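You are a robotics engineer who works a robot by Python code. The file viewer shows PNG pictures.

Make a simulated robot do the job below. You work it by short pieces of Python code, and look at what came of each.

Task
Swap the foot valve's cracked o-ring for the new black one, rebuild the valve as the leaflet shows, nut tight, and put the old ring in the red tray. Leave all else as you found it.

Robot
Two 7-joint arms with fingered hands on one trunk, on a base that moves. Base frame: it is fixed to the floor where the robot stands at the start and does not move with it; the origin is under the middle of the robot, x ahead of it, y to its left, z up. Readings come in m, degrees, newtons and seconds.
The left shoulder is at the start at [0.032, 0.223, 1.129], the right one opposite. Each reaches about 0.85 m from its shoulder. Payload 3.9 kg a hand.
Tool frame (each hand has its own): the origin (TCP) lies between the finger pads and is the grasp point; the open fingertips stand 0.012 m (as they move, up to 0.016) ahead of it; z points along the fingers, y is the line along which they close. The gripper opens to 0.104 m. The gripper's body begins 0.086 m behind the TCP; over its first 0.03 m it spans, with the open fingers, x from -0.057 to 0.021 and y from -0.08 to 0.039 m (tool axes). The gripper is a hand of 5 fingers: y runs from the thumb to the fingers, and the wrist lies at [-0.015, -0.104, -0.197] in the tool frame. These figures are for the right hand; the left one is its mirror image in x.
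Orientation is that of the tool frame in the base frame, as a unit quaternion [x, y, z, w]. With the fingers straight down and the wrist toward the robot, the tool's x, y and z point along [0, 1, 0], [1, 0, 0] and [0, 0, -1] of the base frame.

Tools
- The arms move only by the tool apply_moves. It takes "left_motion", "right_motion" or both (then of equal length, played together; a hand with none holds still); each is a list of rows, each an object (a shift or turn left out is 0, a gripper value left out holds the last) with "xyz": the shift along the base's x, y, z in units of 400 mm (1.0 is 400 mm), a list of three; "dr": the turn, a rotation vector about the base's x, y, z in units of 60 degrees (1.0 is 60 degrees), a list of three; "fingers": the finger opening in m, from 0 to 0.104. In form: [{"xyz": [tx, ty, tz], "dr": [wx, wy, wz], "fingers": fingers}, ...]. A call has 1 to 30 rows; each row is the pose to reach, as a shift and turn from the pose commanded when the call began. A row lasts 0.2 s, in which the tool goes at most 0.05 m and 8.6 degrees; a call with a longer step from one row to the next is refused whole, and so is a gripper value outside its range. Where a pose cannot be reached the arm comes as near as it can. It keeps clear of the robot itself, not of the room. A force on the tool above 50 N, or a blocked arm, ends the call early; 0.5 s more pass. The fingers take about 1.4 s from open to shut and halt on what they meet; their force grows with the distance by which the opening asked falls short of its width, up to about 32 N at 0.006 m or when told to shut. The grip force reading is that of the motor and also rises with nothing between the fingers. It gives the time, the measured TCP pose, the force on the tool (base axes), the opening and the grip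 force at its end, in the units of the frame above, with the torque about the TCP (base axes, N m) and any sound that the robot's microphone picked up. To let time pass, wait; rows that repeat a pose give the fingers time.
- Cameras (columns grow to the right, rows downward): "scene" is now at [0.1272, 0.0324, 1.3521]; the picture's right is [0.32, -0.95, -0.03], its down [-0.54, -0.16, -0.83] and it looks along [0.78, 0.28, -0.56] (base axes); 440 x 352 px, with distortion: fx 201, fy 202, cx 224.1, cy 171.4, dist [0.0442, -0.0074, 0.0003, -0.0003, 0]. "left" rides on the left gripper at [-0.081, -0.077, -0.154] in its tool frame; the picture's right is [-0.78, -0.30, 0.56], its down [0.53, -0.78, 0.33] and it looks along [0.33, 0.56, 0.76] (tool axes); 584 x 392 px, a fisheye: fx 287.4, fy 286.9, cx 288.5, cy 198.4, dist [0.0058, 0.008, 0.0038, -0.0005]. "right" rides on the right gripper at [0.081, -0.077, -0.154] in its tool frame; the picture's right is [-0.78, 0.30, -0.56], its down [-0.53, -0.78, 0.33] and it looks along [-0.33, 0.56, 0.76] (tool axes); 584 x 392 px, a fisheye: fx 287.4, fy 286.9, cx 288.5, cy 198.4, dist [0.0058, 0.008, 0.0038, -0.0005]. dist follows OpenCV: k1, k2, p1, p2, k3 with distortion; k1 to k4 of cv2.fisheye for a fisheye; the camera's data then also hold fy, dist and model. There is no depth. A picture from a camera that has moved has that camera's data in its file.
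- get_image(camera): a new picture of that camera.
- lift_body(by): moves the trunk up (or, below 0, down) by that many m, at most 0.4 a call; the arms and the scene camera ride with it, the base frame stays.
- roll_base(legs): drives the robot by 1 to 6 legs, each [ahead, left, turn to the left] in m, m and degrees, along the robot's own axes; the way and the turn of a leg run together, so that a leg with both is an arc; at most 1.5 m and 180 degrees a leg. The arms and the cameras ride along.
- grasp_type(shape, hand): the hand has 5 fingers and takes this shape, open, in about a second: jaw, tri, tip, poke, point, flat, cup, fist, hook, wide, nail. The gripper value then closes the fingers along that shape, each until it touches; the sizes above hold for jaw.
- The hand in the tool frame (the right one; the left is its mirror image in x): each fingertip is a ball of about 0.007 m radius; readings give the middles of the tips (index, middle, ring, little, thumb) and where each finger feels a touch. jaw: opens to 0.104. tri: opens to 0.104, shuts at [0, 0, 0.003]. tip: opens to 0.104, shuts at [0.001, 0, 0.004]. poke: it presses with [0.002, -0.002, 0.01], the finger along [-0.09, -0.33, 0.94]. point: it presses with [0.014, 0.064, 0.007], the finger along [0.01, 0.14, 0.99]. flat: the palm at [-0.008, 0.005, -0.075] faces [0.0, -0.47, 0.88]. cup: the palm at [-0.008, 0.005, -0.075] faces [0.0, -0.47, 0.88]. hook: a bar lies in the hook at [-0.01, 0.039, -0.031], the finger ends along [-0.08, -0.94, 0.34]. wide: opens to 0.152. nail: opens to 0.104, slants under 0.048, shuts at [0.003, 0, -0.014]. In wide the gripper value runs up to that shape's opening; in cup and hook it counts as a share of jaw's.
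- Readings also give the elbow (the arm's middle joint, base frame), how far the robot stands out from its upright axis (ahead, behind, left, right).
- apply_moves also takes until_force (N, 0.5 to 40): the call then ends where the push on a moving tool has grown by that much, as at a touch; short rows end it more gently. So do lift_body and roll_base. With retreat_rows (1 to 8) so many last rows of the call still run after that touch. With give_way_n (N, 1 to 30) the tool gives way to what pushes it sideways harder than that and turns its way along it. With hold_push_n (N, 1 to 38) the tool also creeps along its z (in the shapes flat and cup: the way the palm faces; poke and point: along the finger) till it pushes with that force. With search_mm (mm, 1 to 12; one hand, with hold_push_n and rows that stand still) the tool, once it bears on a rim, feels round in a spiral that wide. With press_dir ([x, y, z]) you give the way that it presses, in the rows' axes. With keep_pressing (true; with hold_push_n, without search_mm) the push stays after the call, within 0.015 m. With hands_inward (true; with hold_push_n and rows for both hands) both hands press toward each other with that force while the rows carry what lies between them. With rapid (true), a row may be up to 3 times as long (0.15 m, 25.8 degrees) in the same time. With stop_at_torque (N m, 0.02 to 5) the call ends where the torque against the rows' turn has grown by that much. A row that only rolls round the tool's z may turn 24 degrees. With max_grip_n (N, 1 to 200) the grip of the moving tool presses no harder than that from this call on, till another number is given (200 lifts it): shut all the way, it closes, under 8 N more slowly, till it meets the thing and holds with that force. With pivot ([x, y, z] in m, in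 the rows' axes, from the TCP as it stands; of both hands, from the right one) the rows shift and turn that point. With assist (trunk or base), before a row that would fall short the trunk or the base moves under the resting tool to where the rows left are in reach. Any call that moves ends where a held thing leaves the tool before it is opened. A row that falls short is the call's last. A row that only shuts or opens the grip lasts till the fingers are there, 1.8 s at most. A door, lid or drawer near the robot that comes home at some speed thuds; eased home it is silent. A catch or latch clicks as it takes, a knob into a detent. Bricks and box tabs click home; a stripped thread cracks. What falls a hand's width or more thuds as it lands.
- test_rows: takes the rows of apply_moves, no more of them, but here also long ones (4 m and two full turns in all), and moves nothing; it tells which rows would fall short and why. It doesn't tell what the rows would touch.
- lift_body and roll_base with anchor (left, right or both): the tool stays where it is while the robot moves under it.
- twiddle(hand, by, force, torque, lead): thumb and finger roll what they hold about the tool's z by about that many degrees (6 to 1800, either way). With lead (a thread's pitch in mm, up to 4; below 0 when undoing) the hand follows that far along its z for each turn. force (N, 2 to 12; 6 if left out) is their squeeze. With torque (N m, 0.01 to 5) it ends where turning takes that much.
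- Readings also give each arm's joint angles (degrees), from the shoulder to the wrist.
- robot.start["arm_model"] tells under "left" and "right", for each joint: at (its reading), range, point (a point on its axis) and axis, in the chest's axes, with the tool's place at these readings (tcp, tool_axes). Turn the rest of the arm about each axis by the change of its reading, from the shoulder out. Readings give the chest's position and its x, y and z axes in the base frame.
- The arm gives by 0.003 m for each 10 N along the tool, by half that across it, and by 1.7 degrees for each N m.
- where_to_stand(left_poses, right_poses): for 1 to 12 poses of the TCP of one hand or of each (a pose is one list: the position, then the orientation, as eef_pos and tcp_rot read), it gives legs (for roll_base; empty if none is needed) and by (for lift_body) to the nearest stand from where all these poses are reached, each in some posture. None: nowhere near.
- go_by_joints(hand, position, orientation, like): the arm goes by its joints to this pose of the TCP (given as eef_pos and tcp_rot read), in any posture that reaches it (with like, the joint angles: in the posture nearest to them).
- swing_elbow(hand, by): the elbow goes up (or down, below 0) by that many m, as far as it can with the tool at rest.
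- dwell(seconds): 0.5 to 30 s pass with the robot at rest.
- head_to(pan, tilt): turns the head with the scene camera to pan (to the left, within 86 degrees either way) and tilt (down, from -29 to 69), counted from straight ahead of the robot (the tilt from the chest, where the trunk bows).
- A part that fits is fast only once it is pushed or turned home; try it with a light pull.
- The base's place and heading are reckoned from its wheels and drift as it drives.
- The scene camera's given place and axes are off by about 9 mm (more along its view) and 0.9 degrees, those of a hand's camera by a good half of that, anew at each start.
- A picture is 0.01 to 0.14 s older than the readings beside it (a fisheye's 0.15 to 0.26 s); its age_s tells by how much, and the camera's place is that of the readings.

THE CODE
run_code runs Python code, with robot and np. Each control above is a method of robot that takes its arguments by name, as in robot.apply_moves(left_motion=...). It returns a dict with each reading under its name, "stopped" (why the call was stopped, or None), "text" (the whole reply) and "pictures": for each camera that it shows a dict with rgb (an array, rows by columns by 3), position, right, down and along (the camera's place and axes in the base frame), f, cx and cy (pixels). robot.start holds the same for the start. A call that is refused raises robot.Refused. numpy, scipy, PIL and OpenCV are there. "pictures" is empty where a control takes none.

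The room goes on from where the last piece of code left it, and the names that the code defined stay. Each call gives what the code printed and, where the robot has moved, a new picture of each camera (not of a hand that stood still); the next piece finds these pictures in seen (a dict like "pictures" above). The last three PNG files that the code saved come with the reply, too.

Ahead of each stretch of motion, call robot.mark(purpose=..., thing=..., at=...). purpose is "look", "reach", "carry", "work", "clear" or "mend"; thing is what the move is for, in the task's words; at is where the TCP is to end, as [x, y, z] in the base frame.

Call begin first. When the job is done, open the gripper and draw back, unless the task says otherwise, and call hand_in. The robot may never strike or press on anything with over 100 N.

Request:
begin()

```text
The code runs in /workdir/runs/start0.
time: 0.0
left_eef_pos: [0.4767, 0.1718, 1.0553]
left_tcp_rot: [0.707, 0.707, 0.0, -0.001]
left_ft_force: [1.5, -0.5, -0.3]
left_wrist_torque: [-0.03, -0.02, -0.04]
left_grip_width: 0.1035
left_grip_force: 0.2
left_shape: jaw
left_fingertips: [[-0.0064, 0.0581, 0.003], [0.0108, 0.0592, 0.0039], [0.0278, 0.0601, 0.0008], [0.0435, 0.0566, -0.0193], [-0.0008, -0.0591, 0.0014]]
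left_joint angles: [82.8, 41.1, -50.4, 117.0, 59.6, -107.1, 58.7]
left_elbow: [0.2828, 0.4249, 1.0898]
right_eef_pos: [0.4526, -0.2236, 1.0302]
right_tcp_rot: [0.707, 0.708, 0.0, 0.0]
right_ft_force: [0.0, 0.0, -0.2]
right_wrist_torque: [-0.02, -0.01, -0.03]
right_grip_width: 0.1037
right_grip_force: 0.1
right_shape: jaw
right_fingertips: [[0.0061, 0.0584, 0.003], [-0.0112, 0.0592, 0.0045], [-0.0276, 0.0592, 0.0001], [-0.043, 0.0579, -0.0192], [-0.0007, -0.0589, 0.0029]]
right_joint angles: [80.9, 55.5, -52.8, 124.5, -115.7, 98.5, -122.0]
right_elbow: [0.2284, -0.4847, 1.0942]
trunk travel left (down, up): [-0.247, 0.144]
robot x, y, heading: [-0.0001, 0.0029, 0.3]
stands out: [0.554, 0.395, 0.504, 0.56]
chest position: [-0.0072, -0.0001, 1.131]
chest axes: [[0.997, 0.0, -0.0775], [0.0, 1.0, 0.0003], [0.0775, -0.0003, 0.997]]
head pan, tilt: [18.8, 30.1]
at 0 s; pictures: scene, right, left
```

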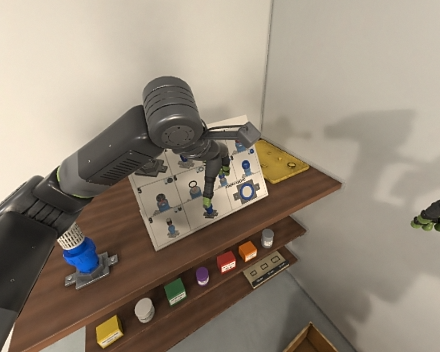

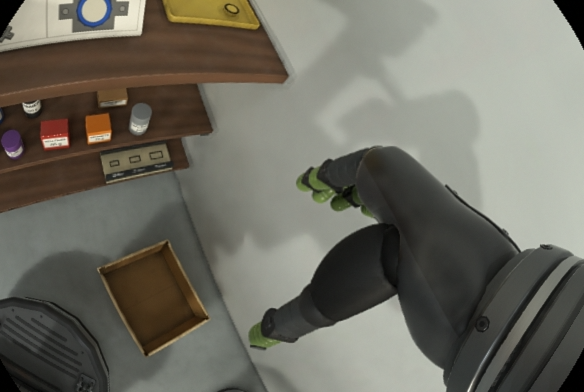

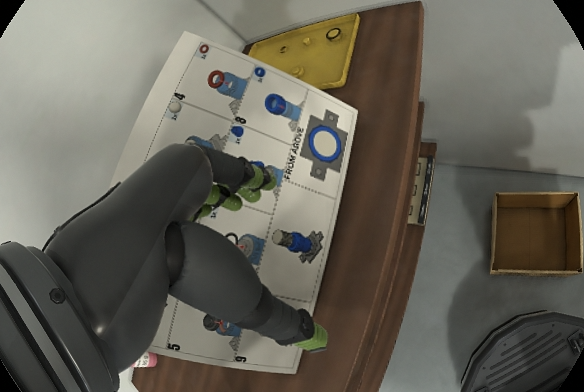

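```python
import numpy as np, cv2, os
from PIL import Image
print(os.getcwd())
st=robot.start
for k,v in st.items():
    if k not in('pictures','text'): print(k, v)
for c,p in st['pictures'].items():
    print(c,{k:v for k,v in p.items() if k!='rgb'})
def up(img,name,s=3,box=None):
    if box is not None: img=img[box[1]:box[3],box[0]:box[2]]
    Image.fromarray(img).resize((int(img.shape[1]*s),int(img.shape[0]*s)),Image.LANCZOS).save(name)
up(st['pictures']['scene']['rgb'],'a.png',3)
up(st['pictures']['left']['rgb'],'b.png',2.5)
up(st['pictures']['right']['rgb'],'c.png',2.5)
print([m for m in dir(robot) if not m.startswith('_')])
```

```text
/workdir/runs/start0
stopped None
time 0.0
left_eef_pos [0.4767, 0.1718, 1.0553]
left_tcp_rot [0.707, 0.707, 0.0, -0.001]
left_ft_force [1.5, -0.5, -0.3]
left_wrist_torque [-0.03, -0.02, -0.04]
left_grip_width 0.1035
left_grip_force 0.2
left_shape jaw
left_fingertips [[-0.0064, 0.0581, 0.003], [0.0108, 0.0592, 0.0039], [0.0278, 0.0601, 0.0008], [0.0435, 0.0566, -0.0193], [-0.0008, -0.0591, 0.0014]]
left_joint angles [82.8, 41.1, -50.4, 117.0, 59.6, -107.1, 58.7]
left_elbow [0.2828, 0.4249, 1.0898]
right_eef_pos [0.4526, -0.2236, 1.0302]
right_tcp_rot [0.707, 0.708, 0.0, 0.0]
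right_ft_force [0.0, 0.0, -0.2]
right_wrist_torque [-0.02, -0.01, -0.03]
right_grip_width 0.1037
right_grip_force 0.1
right_shape jaw
right_fingertips [[0.0061, 0.0584, 0.003], [-0.0112, 0.0592, 0.0045], [-0.0276, 0.0592, 0.0001], [-0.043, 0.0579, -0.0192], [-0.0007, -0.0589, 0.0029]]
right_joint angles [80.9, 55.5, -52.8, 124.5, -115.7, 98.5, -122.0]
right_elbow [0.2284, -0.4847, 1.0942]
trunk travel left (down, up) [-0.247, 0.144]
robot x, y, heading [-0.0001, 0.0029, 0.3]
stands out [0.554, 0.395, 0.504, 0.56]
chest position [-0.0072, -0.0001, 1.131]
chest axes [[0.997, 0.0, -0.0775], [0.0, 1.0, 0.0003], [0.0775, -0.0003, 0.997]]
head pan, tilt [18.8, 30.1]
arm_model {'left': {'at': [82.8, 41.15, -50.39, 117.04, 59.59, -107.1, 58.65], 'range': [[-66.0, 170.0], [-23.0, 147.0], [-147.0, 147.0], [2.0, 144.0], [-164.0, 164.0], [-115.0, 115.0], [-172.0, 172.0]], 'point': [[0.0385, 0.1539, 0.0005], [0.0385, 0.2234, 0.0005], [0.1119, 0.2881, -0.0087], [0.2949, 0.4273, -0.0188], [0.3308, 0.3548, 0.038], [0.3676, 0.1871, 0.1511], [0.404, 0.1871, 0.1099]], 'axis': [[0.0, -1.0, 0.0003], [0.124, 0.0003, 0.9923], [-0.7472, -0.6579, 0.0936], [0.3207, -0.4804, -0.8163], [-0.1788, 0.8157, -0.5502], [-0.6399, -0.5212, -0.5647], [-0.6618, 0.0001, 0.7497]], 'slides': [False, False, False, False, False, False, False], 'tcp': [0.487, 0.172, -0.0375], 'tool_axes': [[-0.0008, 1.0, -0.0009], [0.997, 0.0008, 0.0774], [0.0774, -0.0008, -0.997]]}, 'right': {'at': [80.92, 55.46, -52.77, 124.53, -115.65, 98.54, -121.95], 'range': [[-66.0, 170.0], [-23.0, 147.0], [-147.0, 147.0], [2.0, 144.0], [-164.0, 164.0], [-115.0, 115.0], [-172.0, 172.0]], 'point': [[0.0384, -0.1532, 0.0006], [0.0384, -0.2227, 0.0006], [0.0935, -0.3037, -0.0081], [0.2367, -0.4836, -0.0185], [0.2829, -0.4108, 0.0299], [0.3434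, -0.2383, 0.1241], [0.3798, -0.2383, 0.0828]], 'axis': [[0.0, -1.0, 0.0003], [-0.1566, -0.0003, -0.9877], [0.56, -0.8238, -0.0885], [-0.3675, -0.3427, 0.8645], [0.2944, 0.8389, 0.4577], [-0.6361, 0.5295, -0.5612], [0.6616, 0.0, -0.7499]], 'slides': [False, False, False, False, False, False, False], 'tcp': [0.4628, -0.2233, -0.0645], 'tool_axes': [[0.0002, 1.0, 0.0002], [0.997, -0.0002, 0.0771], [0.0771, 0.0002, -0.997]]}}
scene {'position': array([0.1272, 0.0324, 1.3521]), 'right': array([ 0.3219, -0.9464, -0.0253]), 'down': array([-0.5397, -0.1615, -0.8262]), 'along': array([ 0.7779,  0.2797, -0.5627]), 'f': 201.0, 'cx': 224.1, 'cy': 171.4, 'fy': 202.0, 'dist': array([ 0.0442, -0.0074,  0.0003, -0.0003,  0.    ]), 'model': 'radial', 'age_s': 0.05}
right {'position': array([ 0.3759, -0.1421,  1.1855]), 'right': array([ 0.296 , -0.7764,  0.5565]), 'down': array([-0.7779, -0.534 , -0.3313]), 'along': array([ 0.5544, -0.3348, -0.762 ]), 'f': 287.4, 'cx': 288.5, 'cy': 198.4, 'fy': 286.9, 'dist': array([ 0.0058,  0.008 ,  0.0038, -0.0005]), 'model': 'fisheye', 'age_s': 0.233}
left {'position': array([0.4008, 0.0907, 1.2104]), 'right': array([-0.2961, -0.7769, -0.5557]), 'down': array([-0.777 ,  0.5343, -0.3329]), 'along': array([ 0.5555,  0.3332, -0.7618]), 'f': 287.4, 'cx': 288.5, 'cy': 198.4, 'fy': 286.9, 'dist': array([ 0.0058,  0.008 ,  0.0038, -0.0005]), 'model': 'fisheye', 'age_s': 0.209}
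['Refused', 'start']
at 0 s; pictures: a.png, b.png, c.png
```

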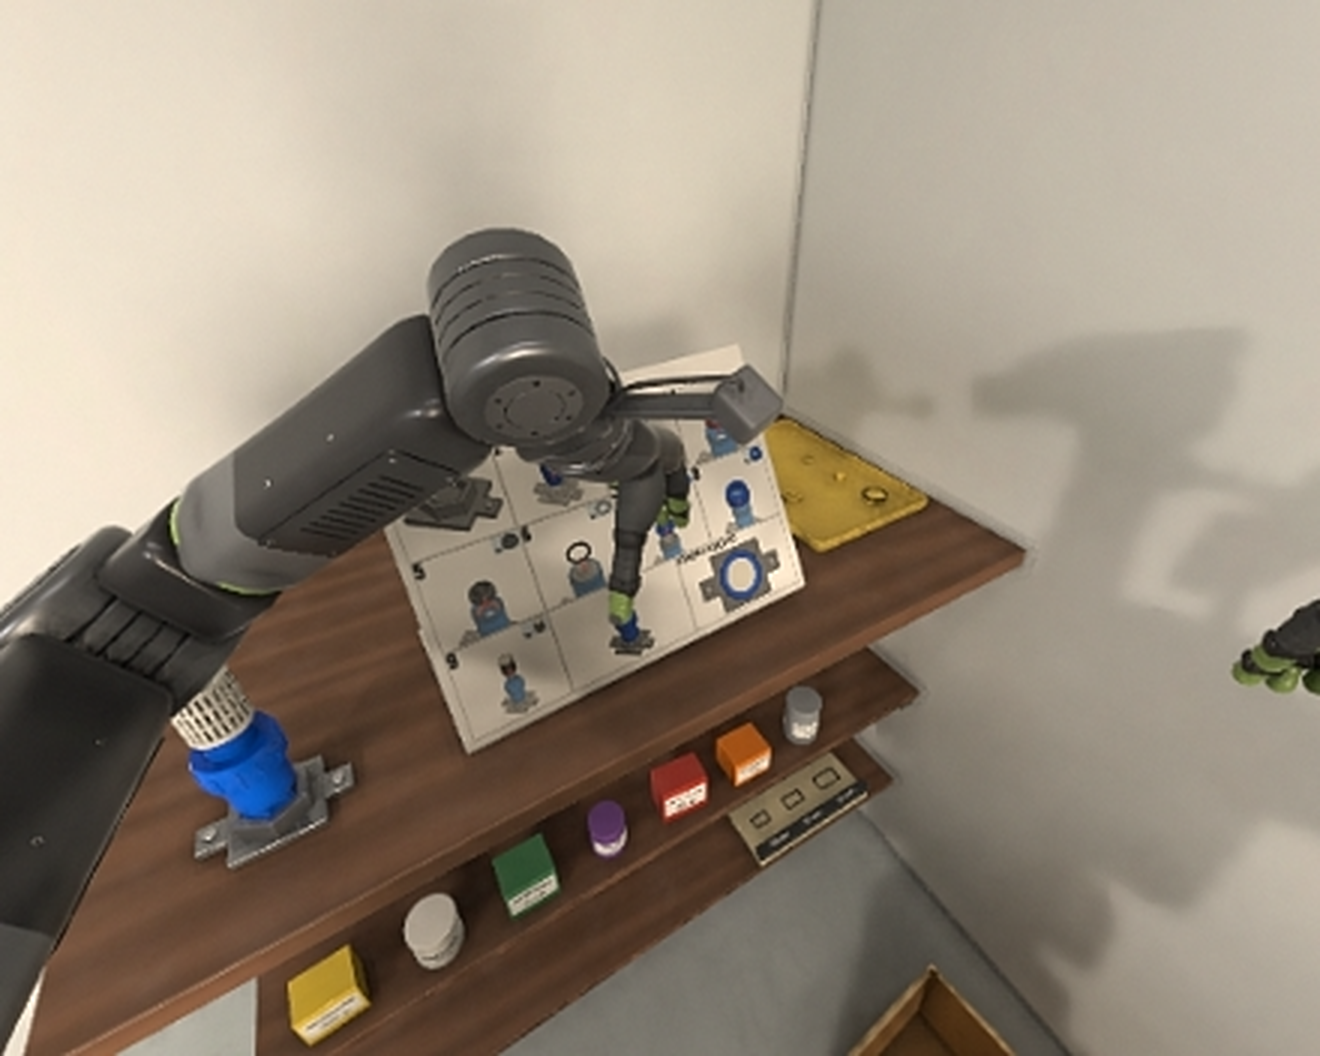

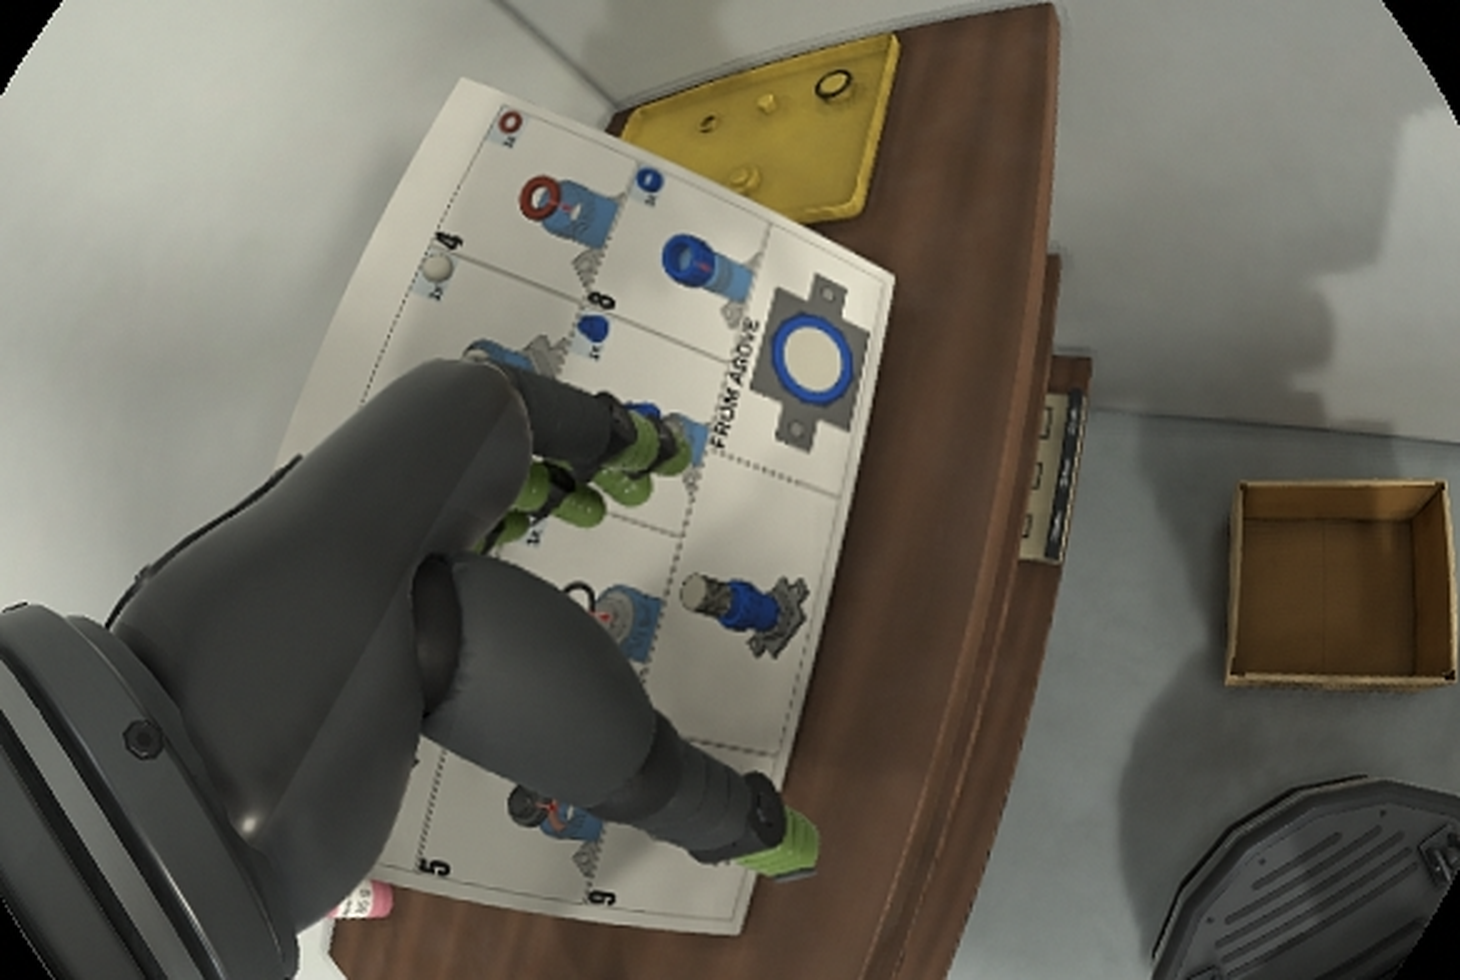

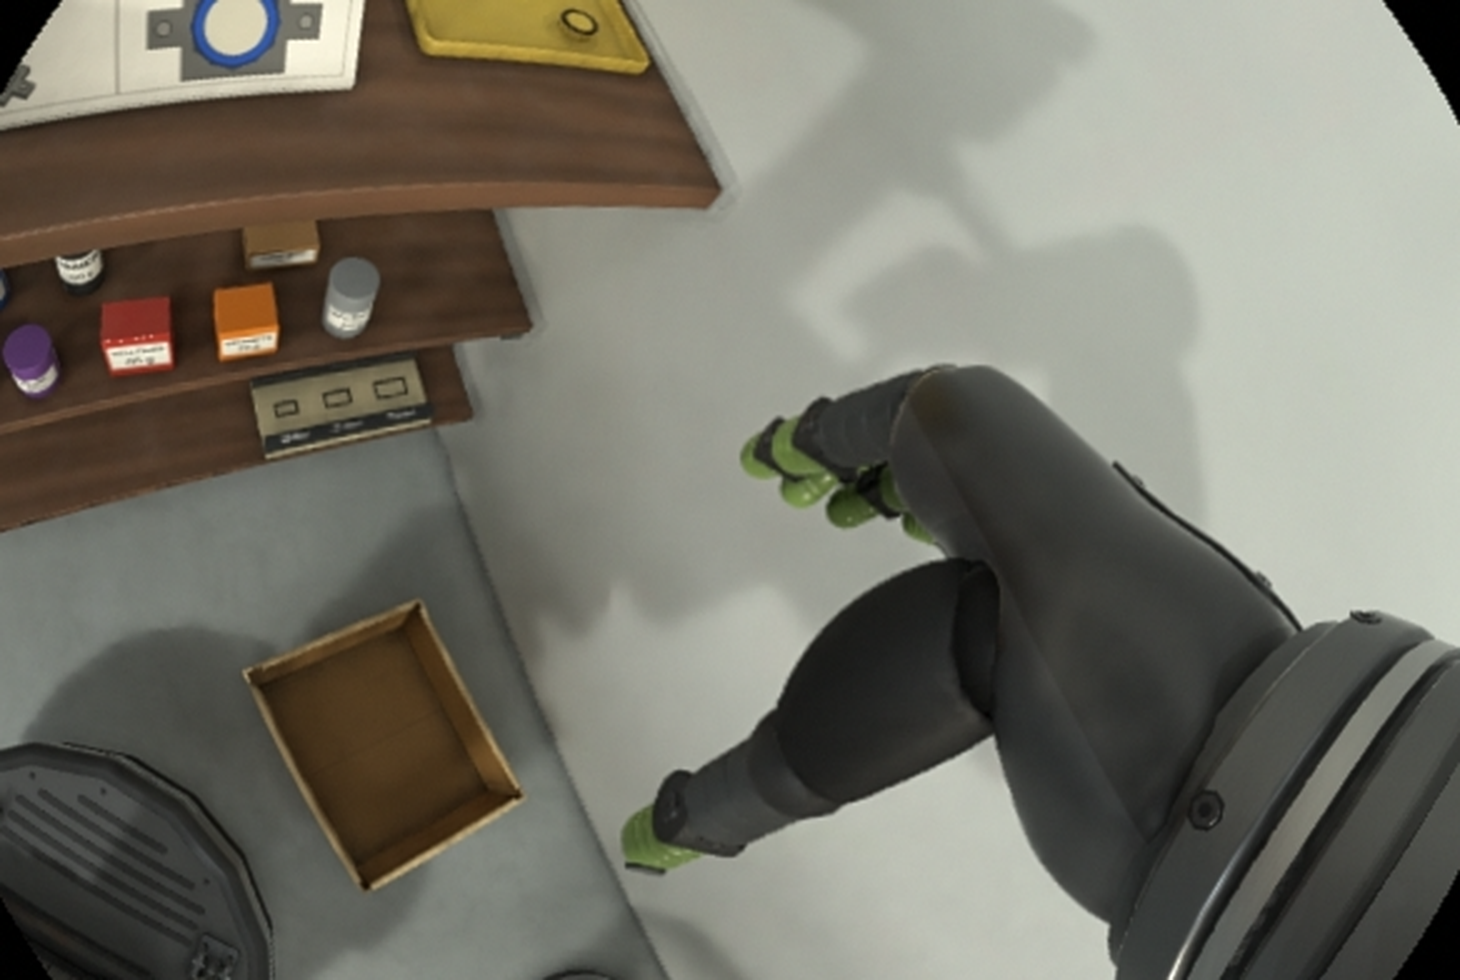

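```python
from scipy.spatial.transform import Rotation as Rot
np.set_printoptions(precision=4,suppress=True,linewidth=160)
def Kof(p): return np.array([[p['f'],0,p['cx']],[0,p.get('fy',p['f']),p['cy']],[0,0,1.]])
def Rof(p): return np.stack([p['right'],p['down'],p['along']],1)
def ray(p,uv):
    a=np.array(uv,float).reshape(-1,1,2)
    if p['model']=='fisheye': n=cv2.fisheye.undistortPoints(a,Kof(p),np.array(p['dist'],float))
    else: n=cv2.undistortPoints(a,Kof(p),np.array(p['dist'],float))
    n=n.reshape(-1,2); d=np.c_[n,np.ones(len(n))]@Rof(p).T
    d/=np.linalg.norm(d,axis=1,keepdims=True)
    return d[0] if np.ndim(uv)==1 else d
def proj(p,X):
    X=np.array(X,float); c=(X.reshape(-1,3)-p['position'])@Rof(p)
    if p['model']=='fisheye':
        r=np.hypot(c[:,0],c[:,1]); th=np.arctan2(r,c[:,2]); k=p['dist']
        td=th*(1+k[0]*th**2+k[1]*th**4+k[2]*th**6+k[3]*th**8)
        uv=np.c_[p['f']*td*c[:,0]/np.maximum(r,1e-12)+p['cx'],p['fy']*td*c[:,1]/np.maximum(r,1e-12)+p['cy']]
    else:
        uv=cv2.projectPoints(c.reshape(-1,1,3),np.zeros(3),np.zeros(3),Kof(p),np.array(p['dist'],float))[0].reshape(-1,2)
    return uv[0] if X.ndim==1 else uv
def onz(p,uv,z):
    d=ray(p,uv); t=(z-p['position'][2])/d[...,2]
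    return p['position']+d*(t[...,None] if np.ndim(t) else t)
def tri(*obs):
    A=np.zeros((3,3));b=np.zeros(3)
    for p,uv in obs:
        d=ray(p,uv);M=np.eye(3)-np.outer(d,d);A+=M;b+=M@p['position']
    X=np.linalg.solve(A,b)
    return X,[round(float(np.linalg.norm(np.cross(X-p['position'],ray(p,uv)))),4) for p,uv in obs]
P0=st['pictures'];S,L,R=P0['scene'],P0['left'],P0['right']
def px(x,y,s): return ((x+.5)/s-.5,(y+.5)/s-.5)
print('corner',tri((S,px(1024,552,3)),(L,px(1054,4,2.5)),(R,px(722,190,2.5))))
print('leaf BR',tri((S,px(804,585,3)),(L,px(894,272,2.5)),(R,px(353,88,2.5))))
print('leaf BL',tri((S,px(470,752,3)),(L,px(739,935,2.5))))
print('leaf TR',tri((S,px(738,346,3)),(L,px(462,78,2.5))))
print('ring',tri((S,px(874,494,3)),(L,px(833,84,2.5)),(R,px(578,22,2.5))))
print('box corner',tri((S,px(932,968,3)),(L,px(1240,483,2.5)),(R,px(420,603,2.5))))
```

```text
corner (array([ 0.9038, -0.1956,  0.8315]), [0.0021, 0.0031, 0.001])
leaf BR (array([0.7467, 0.0747, 0.8319]), [0.0031, 0.0054, 0.0026])
leaf BL (array([0.403 , 0.3497, 0.8303]), [0.0008, 0.0008])
leaf TR (array([0.8277, 0.1947, 1.1079]), [0.0003, 0.0003])
ring (array([0.9753, 0.0053, 0.8424]), [0.0008, 0.0026, 0.0031])
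box corner (array([ 0.6698, -0.2127,  0.1368]), [0.0052, 0.0066, 0.0015])
at 0 s; pictures: none, as the robot has not moved
```

```python
zt=0.831
for n,uv in dict(corner=(1024,552),e1=(700,706),e2=(400,866),e3=(60,1040),backcorner=(785,412),backleft=(385,535),valve=(272,815),earL=(205,838),earR=(340,777)).items():
    print(n,onz(S,px(*uv,3),zt))
print('left cam edge',onz(L,px(1054,4,2.5),zt),onz(L,px(1000,500,2.5),zt),onz(L,px(865,970,2.5),zt),onz(L,px(615,103,2.5),zt), onz(L,px(330,950,2.5),zt))
print('floor-wall',onz(R,px(440,440,2.5),0),onz(R,px(660,965,2.5),0),onz(L,px(1100,408,2.5),0),onz(L,px(1450,442,2.5),0))
print('box',[onz(R,px(*q,2.5),0.137) for q in [(420,603),(245,675),(365,888),(522,797)]])
```

```text
corner [ 0.9009 -0.1947  0.831 ]
e1 [0.5218 0.1511 0.831 ]
e2 [0.2955 0.3431 0.831 ]
e3 [0.1373 0.4864 0.831 ]
backcorner [1.261  0.1938 0.831 ]
backleft [0.676  0.6844 0.831 ]
valve [0.2978 0.4823 0.831 ]
earL [0.2656 0.5204 0.831 ]
earR [0.3446 0.4522 0.831 ]
left cam edge [ 0.9095 -0.1984  0.831 ] [0.5662 0.0982 0.831 ] [0.3603 0.2775 0.831 ] [1.2852 0.2004 0.831 ] [0.4755 0.8755 0.831 ]
floor-wall [ 0.9862 -0.1034  0.    ] [ 0.2998 -0.877   0.    ] [ 0.9706 -0.1333  0.    ] [ 0.5439 -0.6224  0.    ]
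box [array([ 0.6693, -0.2113,  0.137 ]), array([ 0.4453, -0.0418,  0.137 ]), array([ 0.262 , -0.3163,  0.137 ]), array([ 0.4817, -0.4743,  0.137 ])]
at 0 s; pictures: none, as the robot has not moved
```

```python
robot.mark(purpose="look",thing="bench, foot valve and red tray",at=st['left_eef_pos'])
r=robot.head_to(pan=70,tilt=35)
print(r['text'])
S1=robot.get_image(camera='scene')
print(S1.keys())
S1=S1['pictures']['scene']
up(S1['rgb'],'a.png',3)
```

```text
time: 1.6
left_eef_pos: [0.4765, 0.1722, 1.0552]
left_tcp_rot: [0.706, 0.708, 0.0, -0.001]
left_ft_force: [0.3, 0.0, -1.1]
left_wrist_torque: [-0.03, 0.01, -0.02]
left_grip_width: 0.1035
left_grip_force: 0.1
left_shape: jaw
left_fingertips: [[-0.0064, 0.0581, 0.003], [0.0108, 0.0592, 0.0039], [0.0278, 0.0601, 0.0008], [0.0435, 0.0566, -0.0193], [-0.0008, -0.0591, 0.0014]]
left_joint angles: [82.8, 41.2, -50.4, 117.0, 59.6, -107.1, 58.6]
left_elbow: [0.2828, 0.4249, 1.0898]
right_eef_pos: [0.4524, -0.2232, 1.0301]
right_tcp_rot: [0.707, 0.708, 0.0, -0.001]
right_ft_force: [-0.2, -0.1, -0.1]
right_wrist_torque: [0.02, -0.01, 0.02]
right_grip_width: 0.1037
right_grip_force: 0.0
right_shape: jaw
right_fingertips: [[0.0061, 0.0584, 0.003], [-0.0112, 0.0592, 0.0045], [-0.0276, 0.0592, 0.0001], [-0.043, 0.0579, -0.0192], [-0.0007, -0.0589, 0.0029]]
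right_joint angles: [80.9, 55.4, -52.8, 124.5, -115.6, 98.6, -121.9]
right_elbow: [0.2284, -0.4847, 1.0942]
trunk travel left (down, up): [-0.247, 0.144]
robot x, y, heading: [-0.0001, 0.0029, 0.3]
stands out: [0.554, 0.395, 0.504, 0.559]
chest position: [-0.0072, -0.0001, 1.131]
chest axes: [[0.997, 0.0, -0.0775], [0.0, 1.0, 0.0003], [0.0775, -0.0003, 0.997]]
head pan, tilt: [70.0, 35.0]
dict_keys(['stopped', 'text', 'taken', 'pictures'])
at 2 s; pictures: scene, a.png
```

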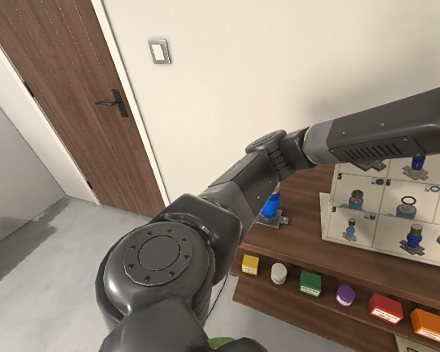

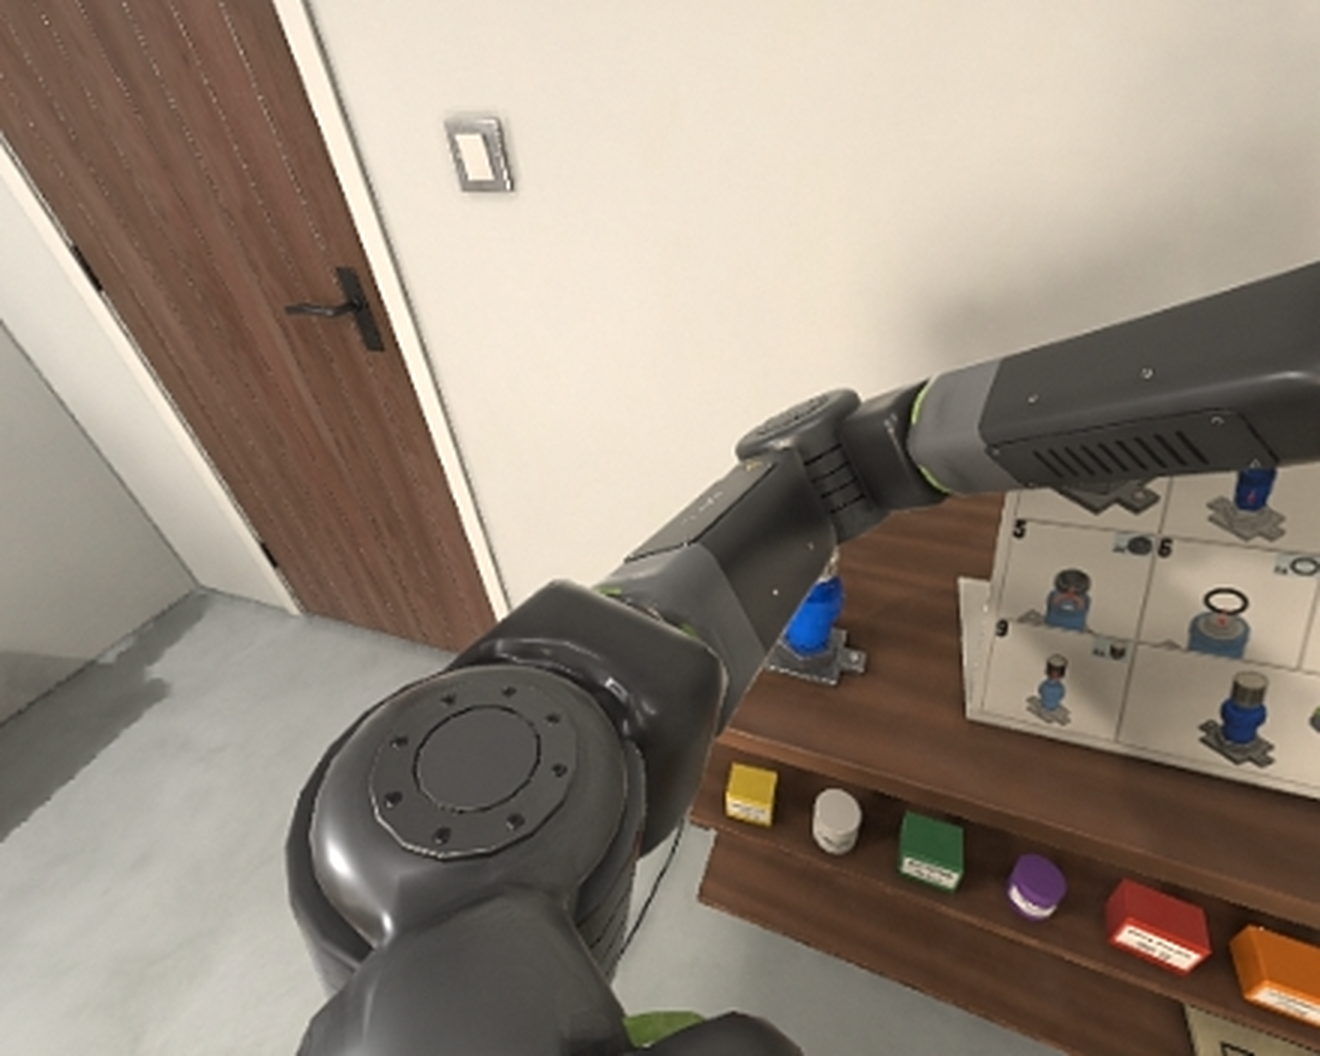

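```python
print(tri((S,px(340,777,3)),(S1,px(856,659,3))))
for z in (0.84,0.9,0.95,1.0,1.05): print(z,(proj(S,[0.305,0.486,z])+.5)*3,(proj(S1,[0.305,0.486,z])+.5)*3)
for z in (0.15,0.25,0.35):
    print(z,[onz(R,px(*q,2.5),z)[:2] for q in [(10,745),(130,757),(215,820),(270,920)]],[onz(L,px(*q,2.5),z)[:2] for q in [(1155,950),(1185,880),(1270,800),(1360,776),(1450,790)]])
print(tri((R,px(213,965,2.5)),(L,px(1445,855,2.5))))
th=np.radians(48.3); U=np.array([np.cos(th),np.sin(th),0]);V=np.array([-np.sin(th),np.cos(th),0])
for n,q in dict(sh1=((920,690),(532,325)),sh2=((893,777),(473,415))).items():
    X,e=tri((S,px(*q[0],3)),(R,px(*q[1],2.5)));print(n,X,X@U,X@V,e)
```

```text
(array([0.3057, 0.3773, 0.9234]), [0.0005, 0.0005])
0.84 [272.3318 800.9842] [790.327  637.4883]
0.9 [244.3814 760.2518] [792.6285 597.6358]
0.95 [217.9692 722.1044] [794.7909 560.867 ]
1.0 [188.1017 679.3499] [797.2214 520.2909]
1.05 [154.0205 631.0252] [799.9754 475.2282]
0.15 [array([0.1834, 0.1953]), array([0.2645, 0.0423]), array([ 0.2519, -0.0954]), array([ 0.1641, -0.2146])] [array([0.1573, 0.2029]), array([0.2299, 0.1287]), array([ 0.2697, -0.0199]), array([ 0.2296, -0.1442]), array([ 0.1394, -0.248 ])]
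0.25 [array([0.202 , 0.1627]), array([0.2752, 0.0244]), array([ 0.2638, -0.0999]), array([ 0.1846, -0.2076])] [array([0.1803, 0.1923]), array([0.246 , 0.1251]), array([ 0.2821, -0.0095]), array([ 0.2457, -0.122 ]), array([ 0.1641, -0.216 ])]
0.35 [array([0.2206, 0.1301]), array([0.286 , 0.0066]), array([ 0.2758, -0.1044]), array([ 0.205 , -0.2006])] [array([0.2032, 0.1817]), array([0.2621, 0.1215]), array([0.2944, 0.001 ]), array([ 0.2619, -0.0999]), array([ 0.1887, -0.1841])]
(array([ 0.1106, -0.1653,  0.2874]), [0.0, 0.0])
sh1 [ 0.9489 -0.1309  0.4706] 0.5335294488830592 -0.7955299616817637 [0.0003, 0.0003]
sh2 [ 0.9534 -0.1302  0.1994] 0.537038154098523 -0.7984403487566685 [0.0016, 0.0016]
at 2 s; pictures: none, as the robot has not moved
```

```python
robot.mark(purpose="look",thing="foot valve, leaflet and trays",at=[0.19,0.47,1.055])
r=robot.roll_base(legs=[[0,0,48]])
print(r['text'])
r=robot.head_to(pan=0,tilt=40)
print(r['text'])
def grab(c): return robot.get_image(camera=c)['pictures'][c]
S2,L2,R2=grab('scene'),grab('left'),grab('right')
up(S2['rgb'],'a.png',3);up(L2['rgb'],'b.png',2.5);up(R2['rgb'],'c.png',2.5)
```

```text
time: 4.3
left_eef_pos: [0.1778, 0.4751, 1.0545]
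left_tcp_rot: [0.343, 0.939, -0.001, -0.001]
left_ft_force: [-0.4, 0.9, 0.3]
left_wrist_torque: [0.01, -0.01, -0.01]
left_grip_width: 0.1035
left_grip_force: 0.1
left_shape: jaw
left_fingertips: [[-0.0064, 0.0581, 0.003], [0.0108, 0.0592, 0.0039], [0.0278, 0.0601, 0.0008], [0.0435, 0.0566, -0.0193], [-0.0008, -0.0591, 0.0014]]
left_joint angles: [82.8, 41.1, -50.4, 117.0, 59.6, -107.1, 58.6]
left_elbow: [-0.1427, 0.4916, 1.0896]
right_eef_pos: [0.4626, 0.2004, 1.0304]
right_tcp_rot: [0.343, 0.939, -0.002, -0.002]
right_ft_force: [0.4, -0.3, 0.4]
right_wrist_torque: [0.02, 0.0, 0.03]
right_grip_width: 0.1037
right_grip_force: 0.0
right_shape: jaw
right_fingertips: [[0.0061, 0.0584, 0.003], [-0.0112, 0.0592, 0.0045], [-0.0276, 0.0592, 0.0001], [-0.043, 0.0579, -0.0192], [-0.0007, -0.0589, 0.0029]]
right_joint angles: [80.9, 55.4, -52.8, 124.5, -115.6, 98.6, -121.9]
right_elbow: [0.517, -0.1406, 1.0966]
trunk travel left (down, up): [-0.247, 0.144]
robot x, y, heading: [-0.0037, 0.0015, 49.9]
stands out: [0.554, 0.395, 0.503, 0.56]
chest position: [-0.0041, -0.0055, 1.1312]
chest axes: [[0.6423, 0.7625, -0.0775], [-0.7648, 0.6443, 0.0004], [0.0502, 0.059, 0.997]]
head pan, tilt: [70.0, 35.0]
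time: 6.1
left_eef_pos: [0.1779, 0.4752, 1.0545]
left_tcp_rot: [0.343, 0.939, -0.001, -0.001]
left_ft_force: [-0.4, 0.1, -0.1]
left_wrist_torque: [0.0, 0.0, -0.03]
left_grip_width: 0.1035
left_grip_force: 0.0
left_shape: jaw
left_fingertips: [[-0.0064, 0.0581, 0.003], [0.0108, 0.0592, 0.0039], [0.0278, 0.0601, 0.0008], [0.0435, 0.0566, -0.0193], [-0.0008, -0.0591, 0.0014]]
left_joint angles: [82.8, 41.1, -50.4, 117.0, 59.6, -107.1, 58.6]
left_elbow: [-0.1427, 0.4916, 1.0896]
right_eef_pos: [0.4626, 0.2002, 1.0304]
right_tcp_rot: [0.343, 0.939, -0.002, -0.002]
right_ft_force: [0.0, 0.5, -0.5]
right_wrist_torque: [0.02, -0.01, 0.03]
right_grip_width: 0.1037
right_grip_force: 0.1
right_shape: jaw
right_fingertips: [[0.0061, 0.0584, 0.003], [-0.0112, 0.0592, 0.0045], [-0.0276, 0.0592, 0.0001], [-0.043, 0.0579, -0.0192], [-0.0007, -0.0589, 0.0029]]
right_joint angles: [80.9, 55.4, -52.8, 124.5, -115.6, 98.6, -121.9]
right_elbow: [0.517, -0.1406, 1.0966]
trunk travel left (down, up): [-0.247, 0.144]
robot x, y, heading: [-0.0037, 0.0015, 49.9]
stands out: [0.554, 0.395, 0.503, 0.56]
chest position: [-0.0041, -0.0054, 1.1312]
chest axes: [[0.6426, 0.7622, -0.0775], [-0.7645, 0.6446, 0.0003], [0.0502, 0.0591, 0.997]]
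head pan, tilt: [-0.1, 40.1]
at 6 s; pictures: scene, right, left, a.png, b.png, c.png
```

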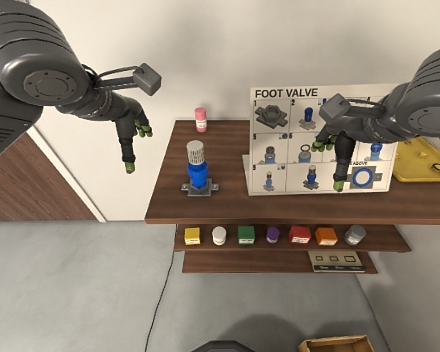

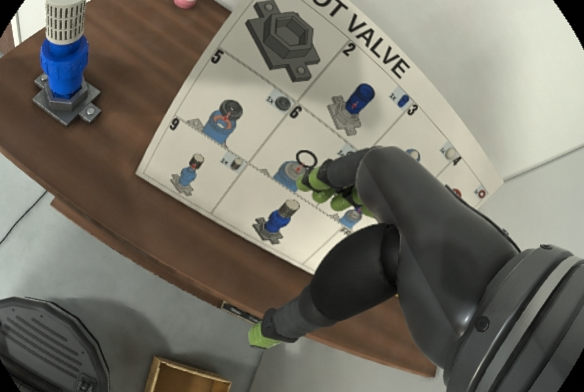

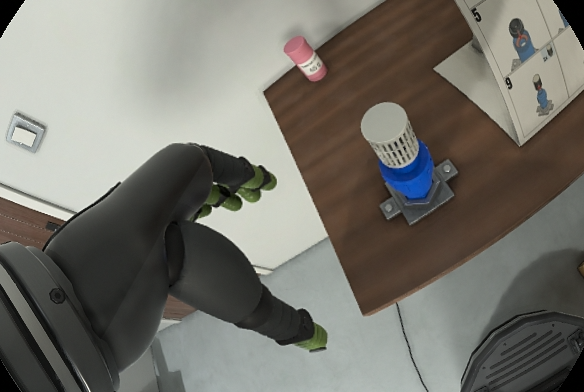

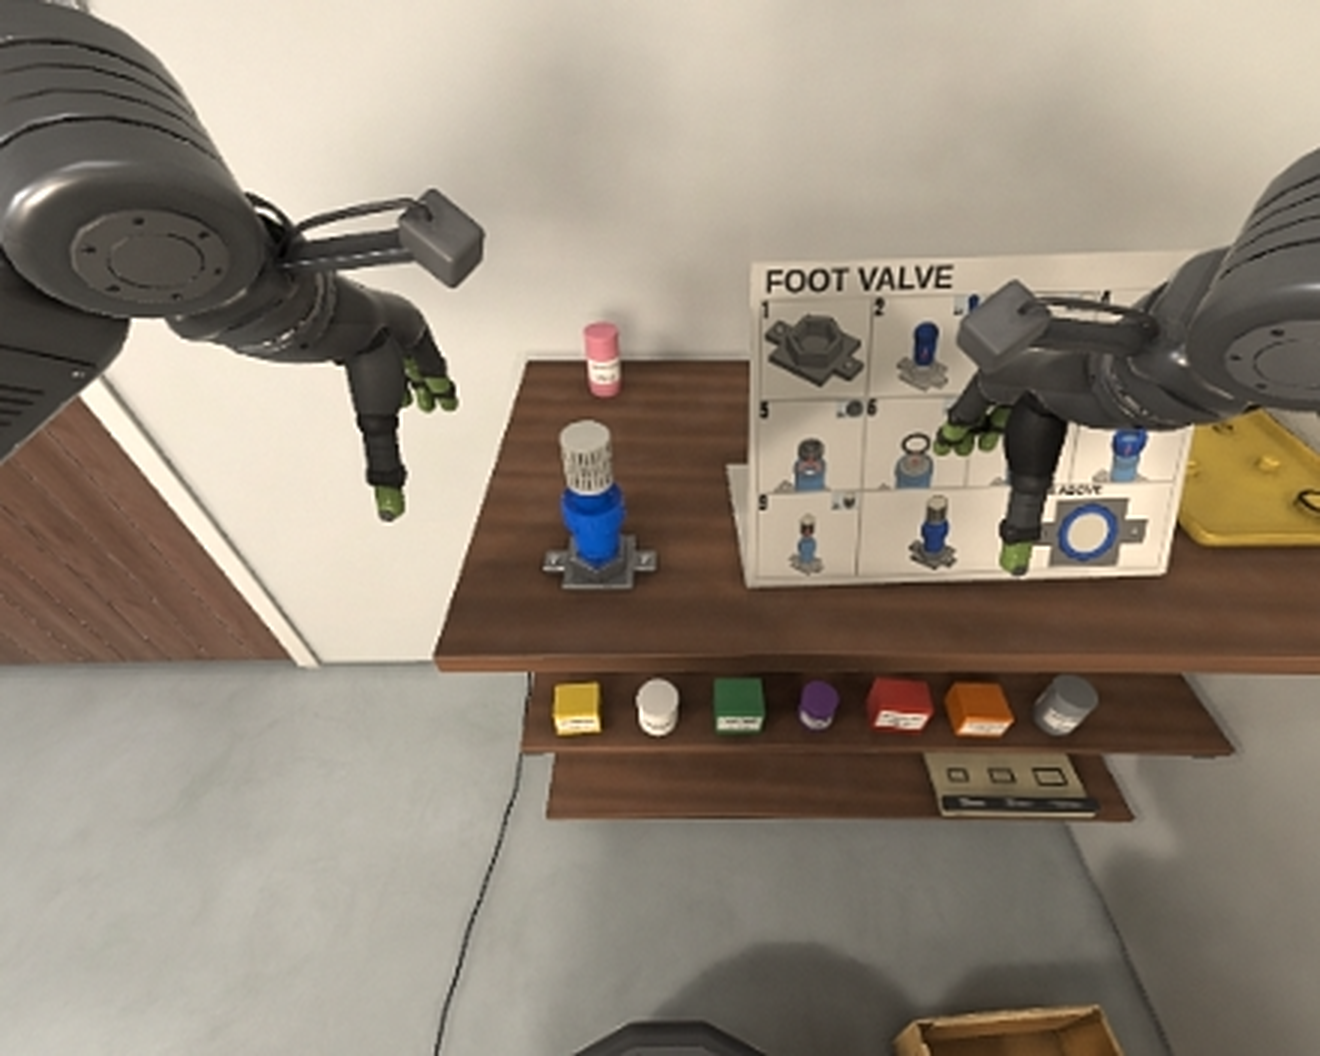

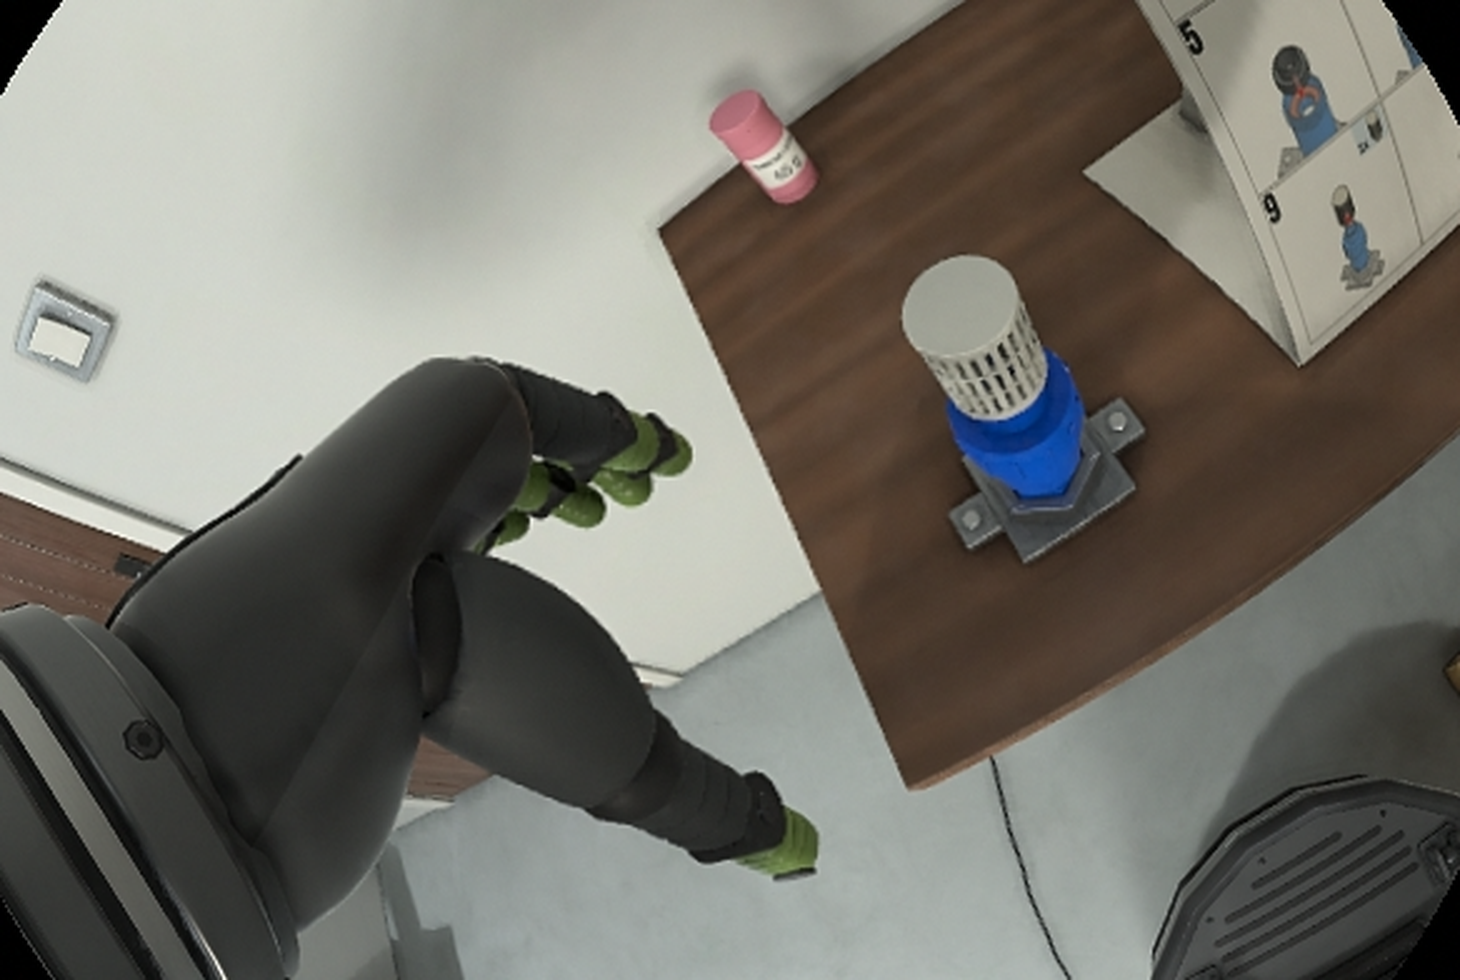

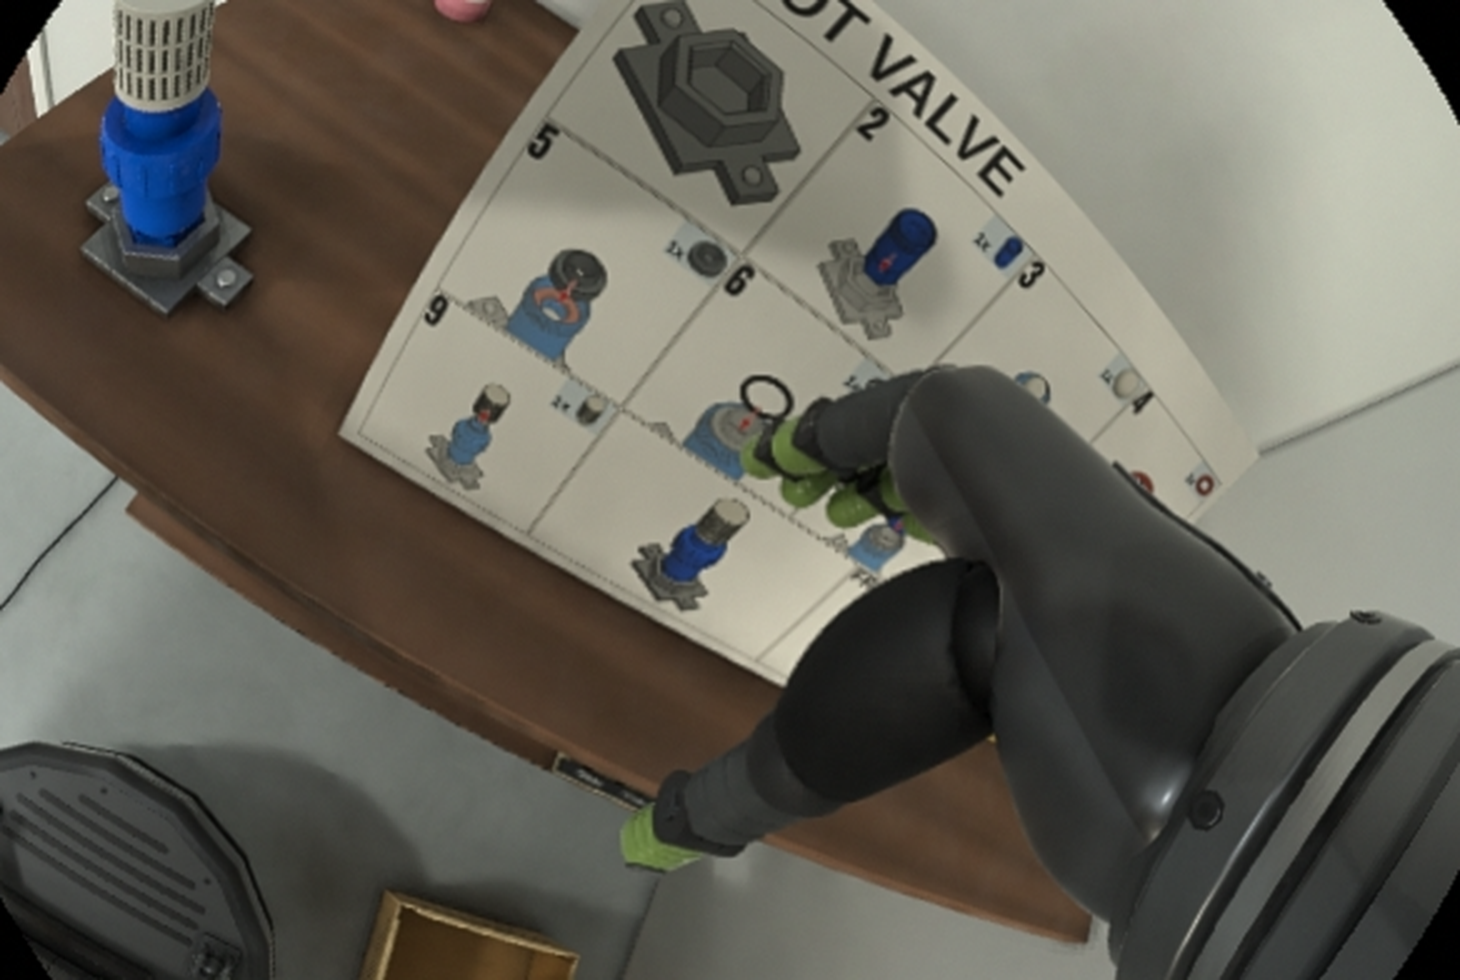

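```python
def uvz(X): X=np.array(X);return np.array([X@U,X@V,X[2]])
def W(u,v,z): return u*U+v*V+np.array([0,0,z])
for n,o in dict(
 boltR=((S2,px(646,559,3)),(L2,px(1118,421,2.5)),(R2,px(228,277,2.5))),
 boltL=((S2,px(554,561,3)),(L2,px(972,520,2.5)),(R2,px(110,196,2.5))),
 top=((S2,px(585,436,3)),(L2,px(960,305,2.5))),
 leafBL=((S2,px(748,586,3)),(L2,px(1301,365,2.5)),(R2,px(340,433,2.5))),
 cornerFL=((S2,px(437,656,3)),(L2,px(908,786,2.5))),
 cornerBL=((S2,px(527,360,3)),(L2,px(659,231,2.5))),
 leafTR=((R2,px(1257,455,2.5)),(L,px(462,78,2.5)),(S,px(738,346,3))),
 pink=((S2,px(601,331,3)),(L2,px(738,114,2.5))),
 ).items():
    X,e=tri(*o);print(n,X,uvz(X),e)
print(uvz(onz(S2,px(1168,574,3),zt)),uvz(onz(S2,px(748,586,3),zt)),uvz(onz(R2,px(1088,940,2.5),zt)))
```

```text
boltR [0.3428 0.4435 0.841 ] [0.5592 0.0391 0.841 ] [0.0048, 0.0037, 0.0018]
boltL [0.2672 0.5083 0.8357] [0.5573 0.1387 0.8357] [0.006, 0.0048, 0.0021]
top [0.2972 0.4664 1.0174] [0.546  0.0884 1.0174] [0.0029, 0.0029]
leafBL [0.4014 0.3482 0.839 ] [ 0.5271 -0.0681  0.839 ] [0.0032, 0.0031, 0.0016]
cornerFL [0.1192 0.4845 0.8298] [0.441  0.2333 0.8298] [0.0044, 0.0044]
cornerBL [0.3966 0.768  0.9177] [0.8372 0.2148 0.9177] [0.0011, 0.0011]
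leafTR [0.8742 0.2062 1.0938] [ 0.7355 -0.5156  1.0938] [0.0011, 0.0029, 0.0021]
pink [0.4705 0.6997 0.9589] [0.8354 0.1142 0.9589] [0.0019, 0.0019]
[ 0.5623 -0.5109  0.831 ] [ 0.5322 -0.0661  0.831 ] [ 0.4701 -0.7975  0.831 ]
at 6 s; pictures: none, as the robot has not moved
```

```python
def rect(p,O,ex,ey,w,h,res):
    xs,ys=np.meshgrid(np.arange(0,w,res),np.arange(0,h,res))
    X=O+xs[...,None]*ex+ys[...,None]*ey
    uv=proj(p,X.reshape(-1,3)).reshape(xs.shape+(2,)).astype(np.float32)
    return cv2.remap(p['rgb'],uv[...,0],uv[...,1],cv2.INTER_LANCZOS4)
BL=W(0.529,-0.068,0.835);BR=W(0.555,-0.509,0.833);TR=W(0.72,-0.505,1.10)
ex=(BR-BL)/np.linalg.norm(BR-BL);ey=BR-TR;ey-=ex*(ey@ex);h=np.linalg.norm(ey);ey/=h
O=BL-ey*(h+0.01)-ex*0.01
for p,n in((L,'a.png'),(R2,'b.png'),(S2,'c.png')):
    Image.fromarray(rect(p,O,ex,ey,0.47,h+0.02,0.00033)).save(n)
print(onz(S2,px(527,360,3),zt)@np.c_[U,V],onz(L2,px(659,231,2.5),zt)@np.c_[U,V])
```

```text
[0.9836 0.2595] [0.9691 0.2474]
at 6 s; pictures: a.png, b.png, c.png
```

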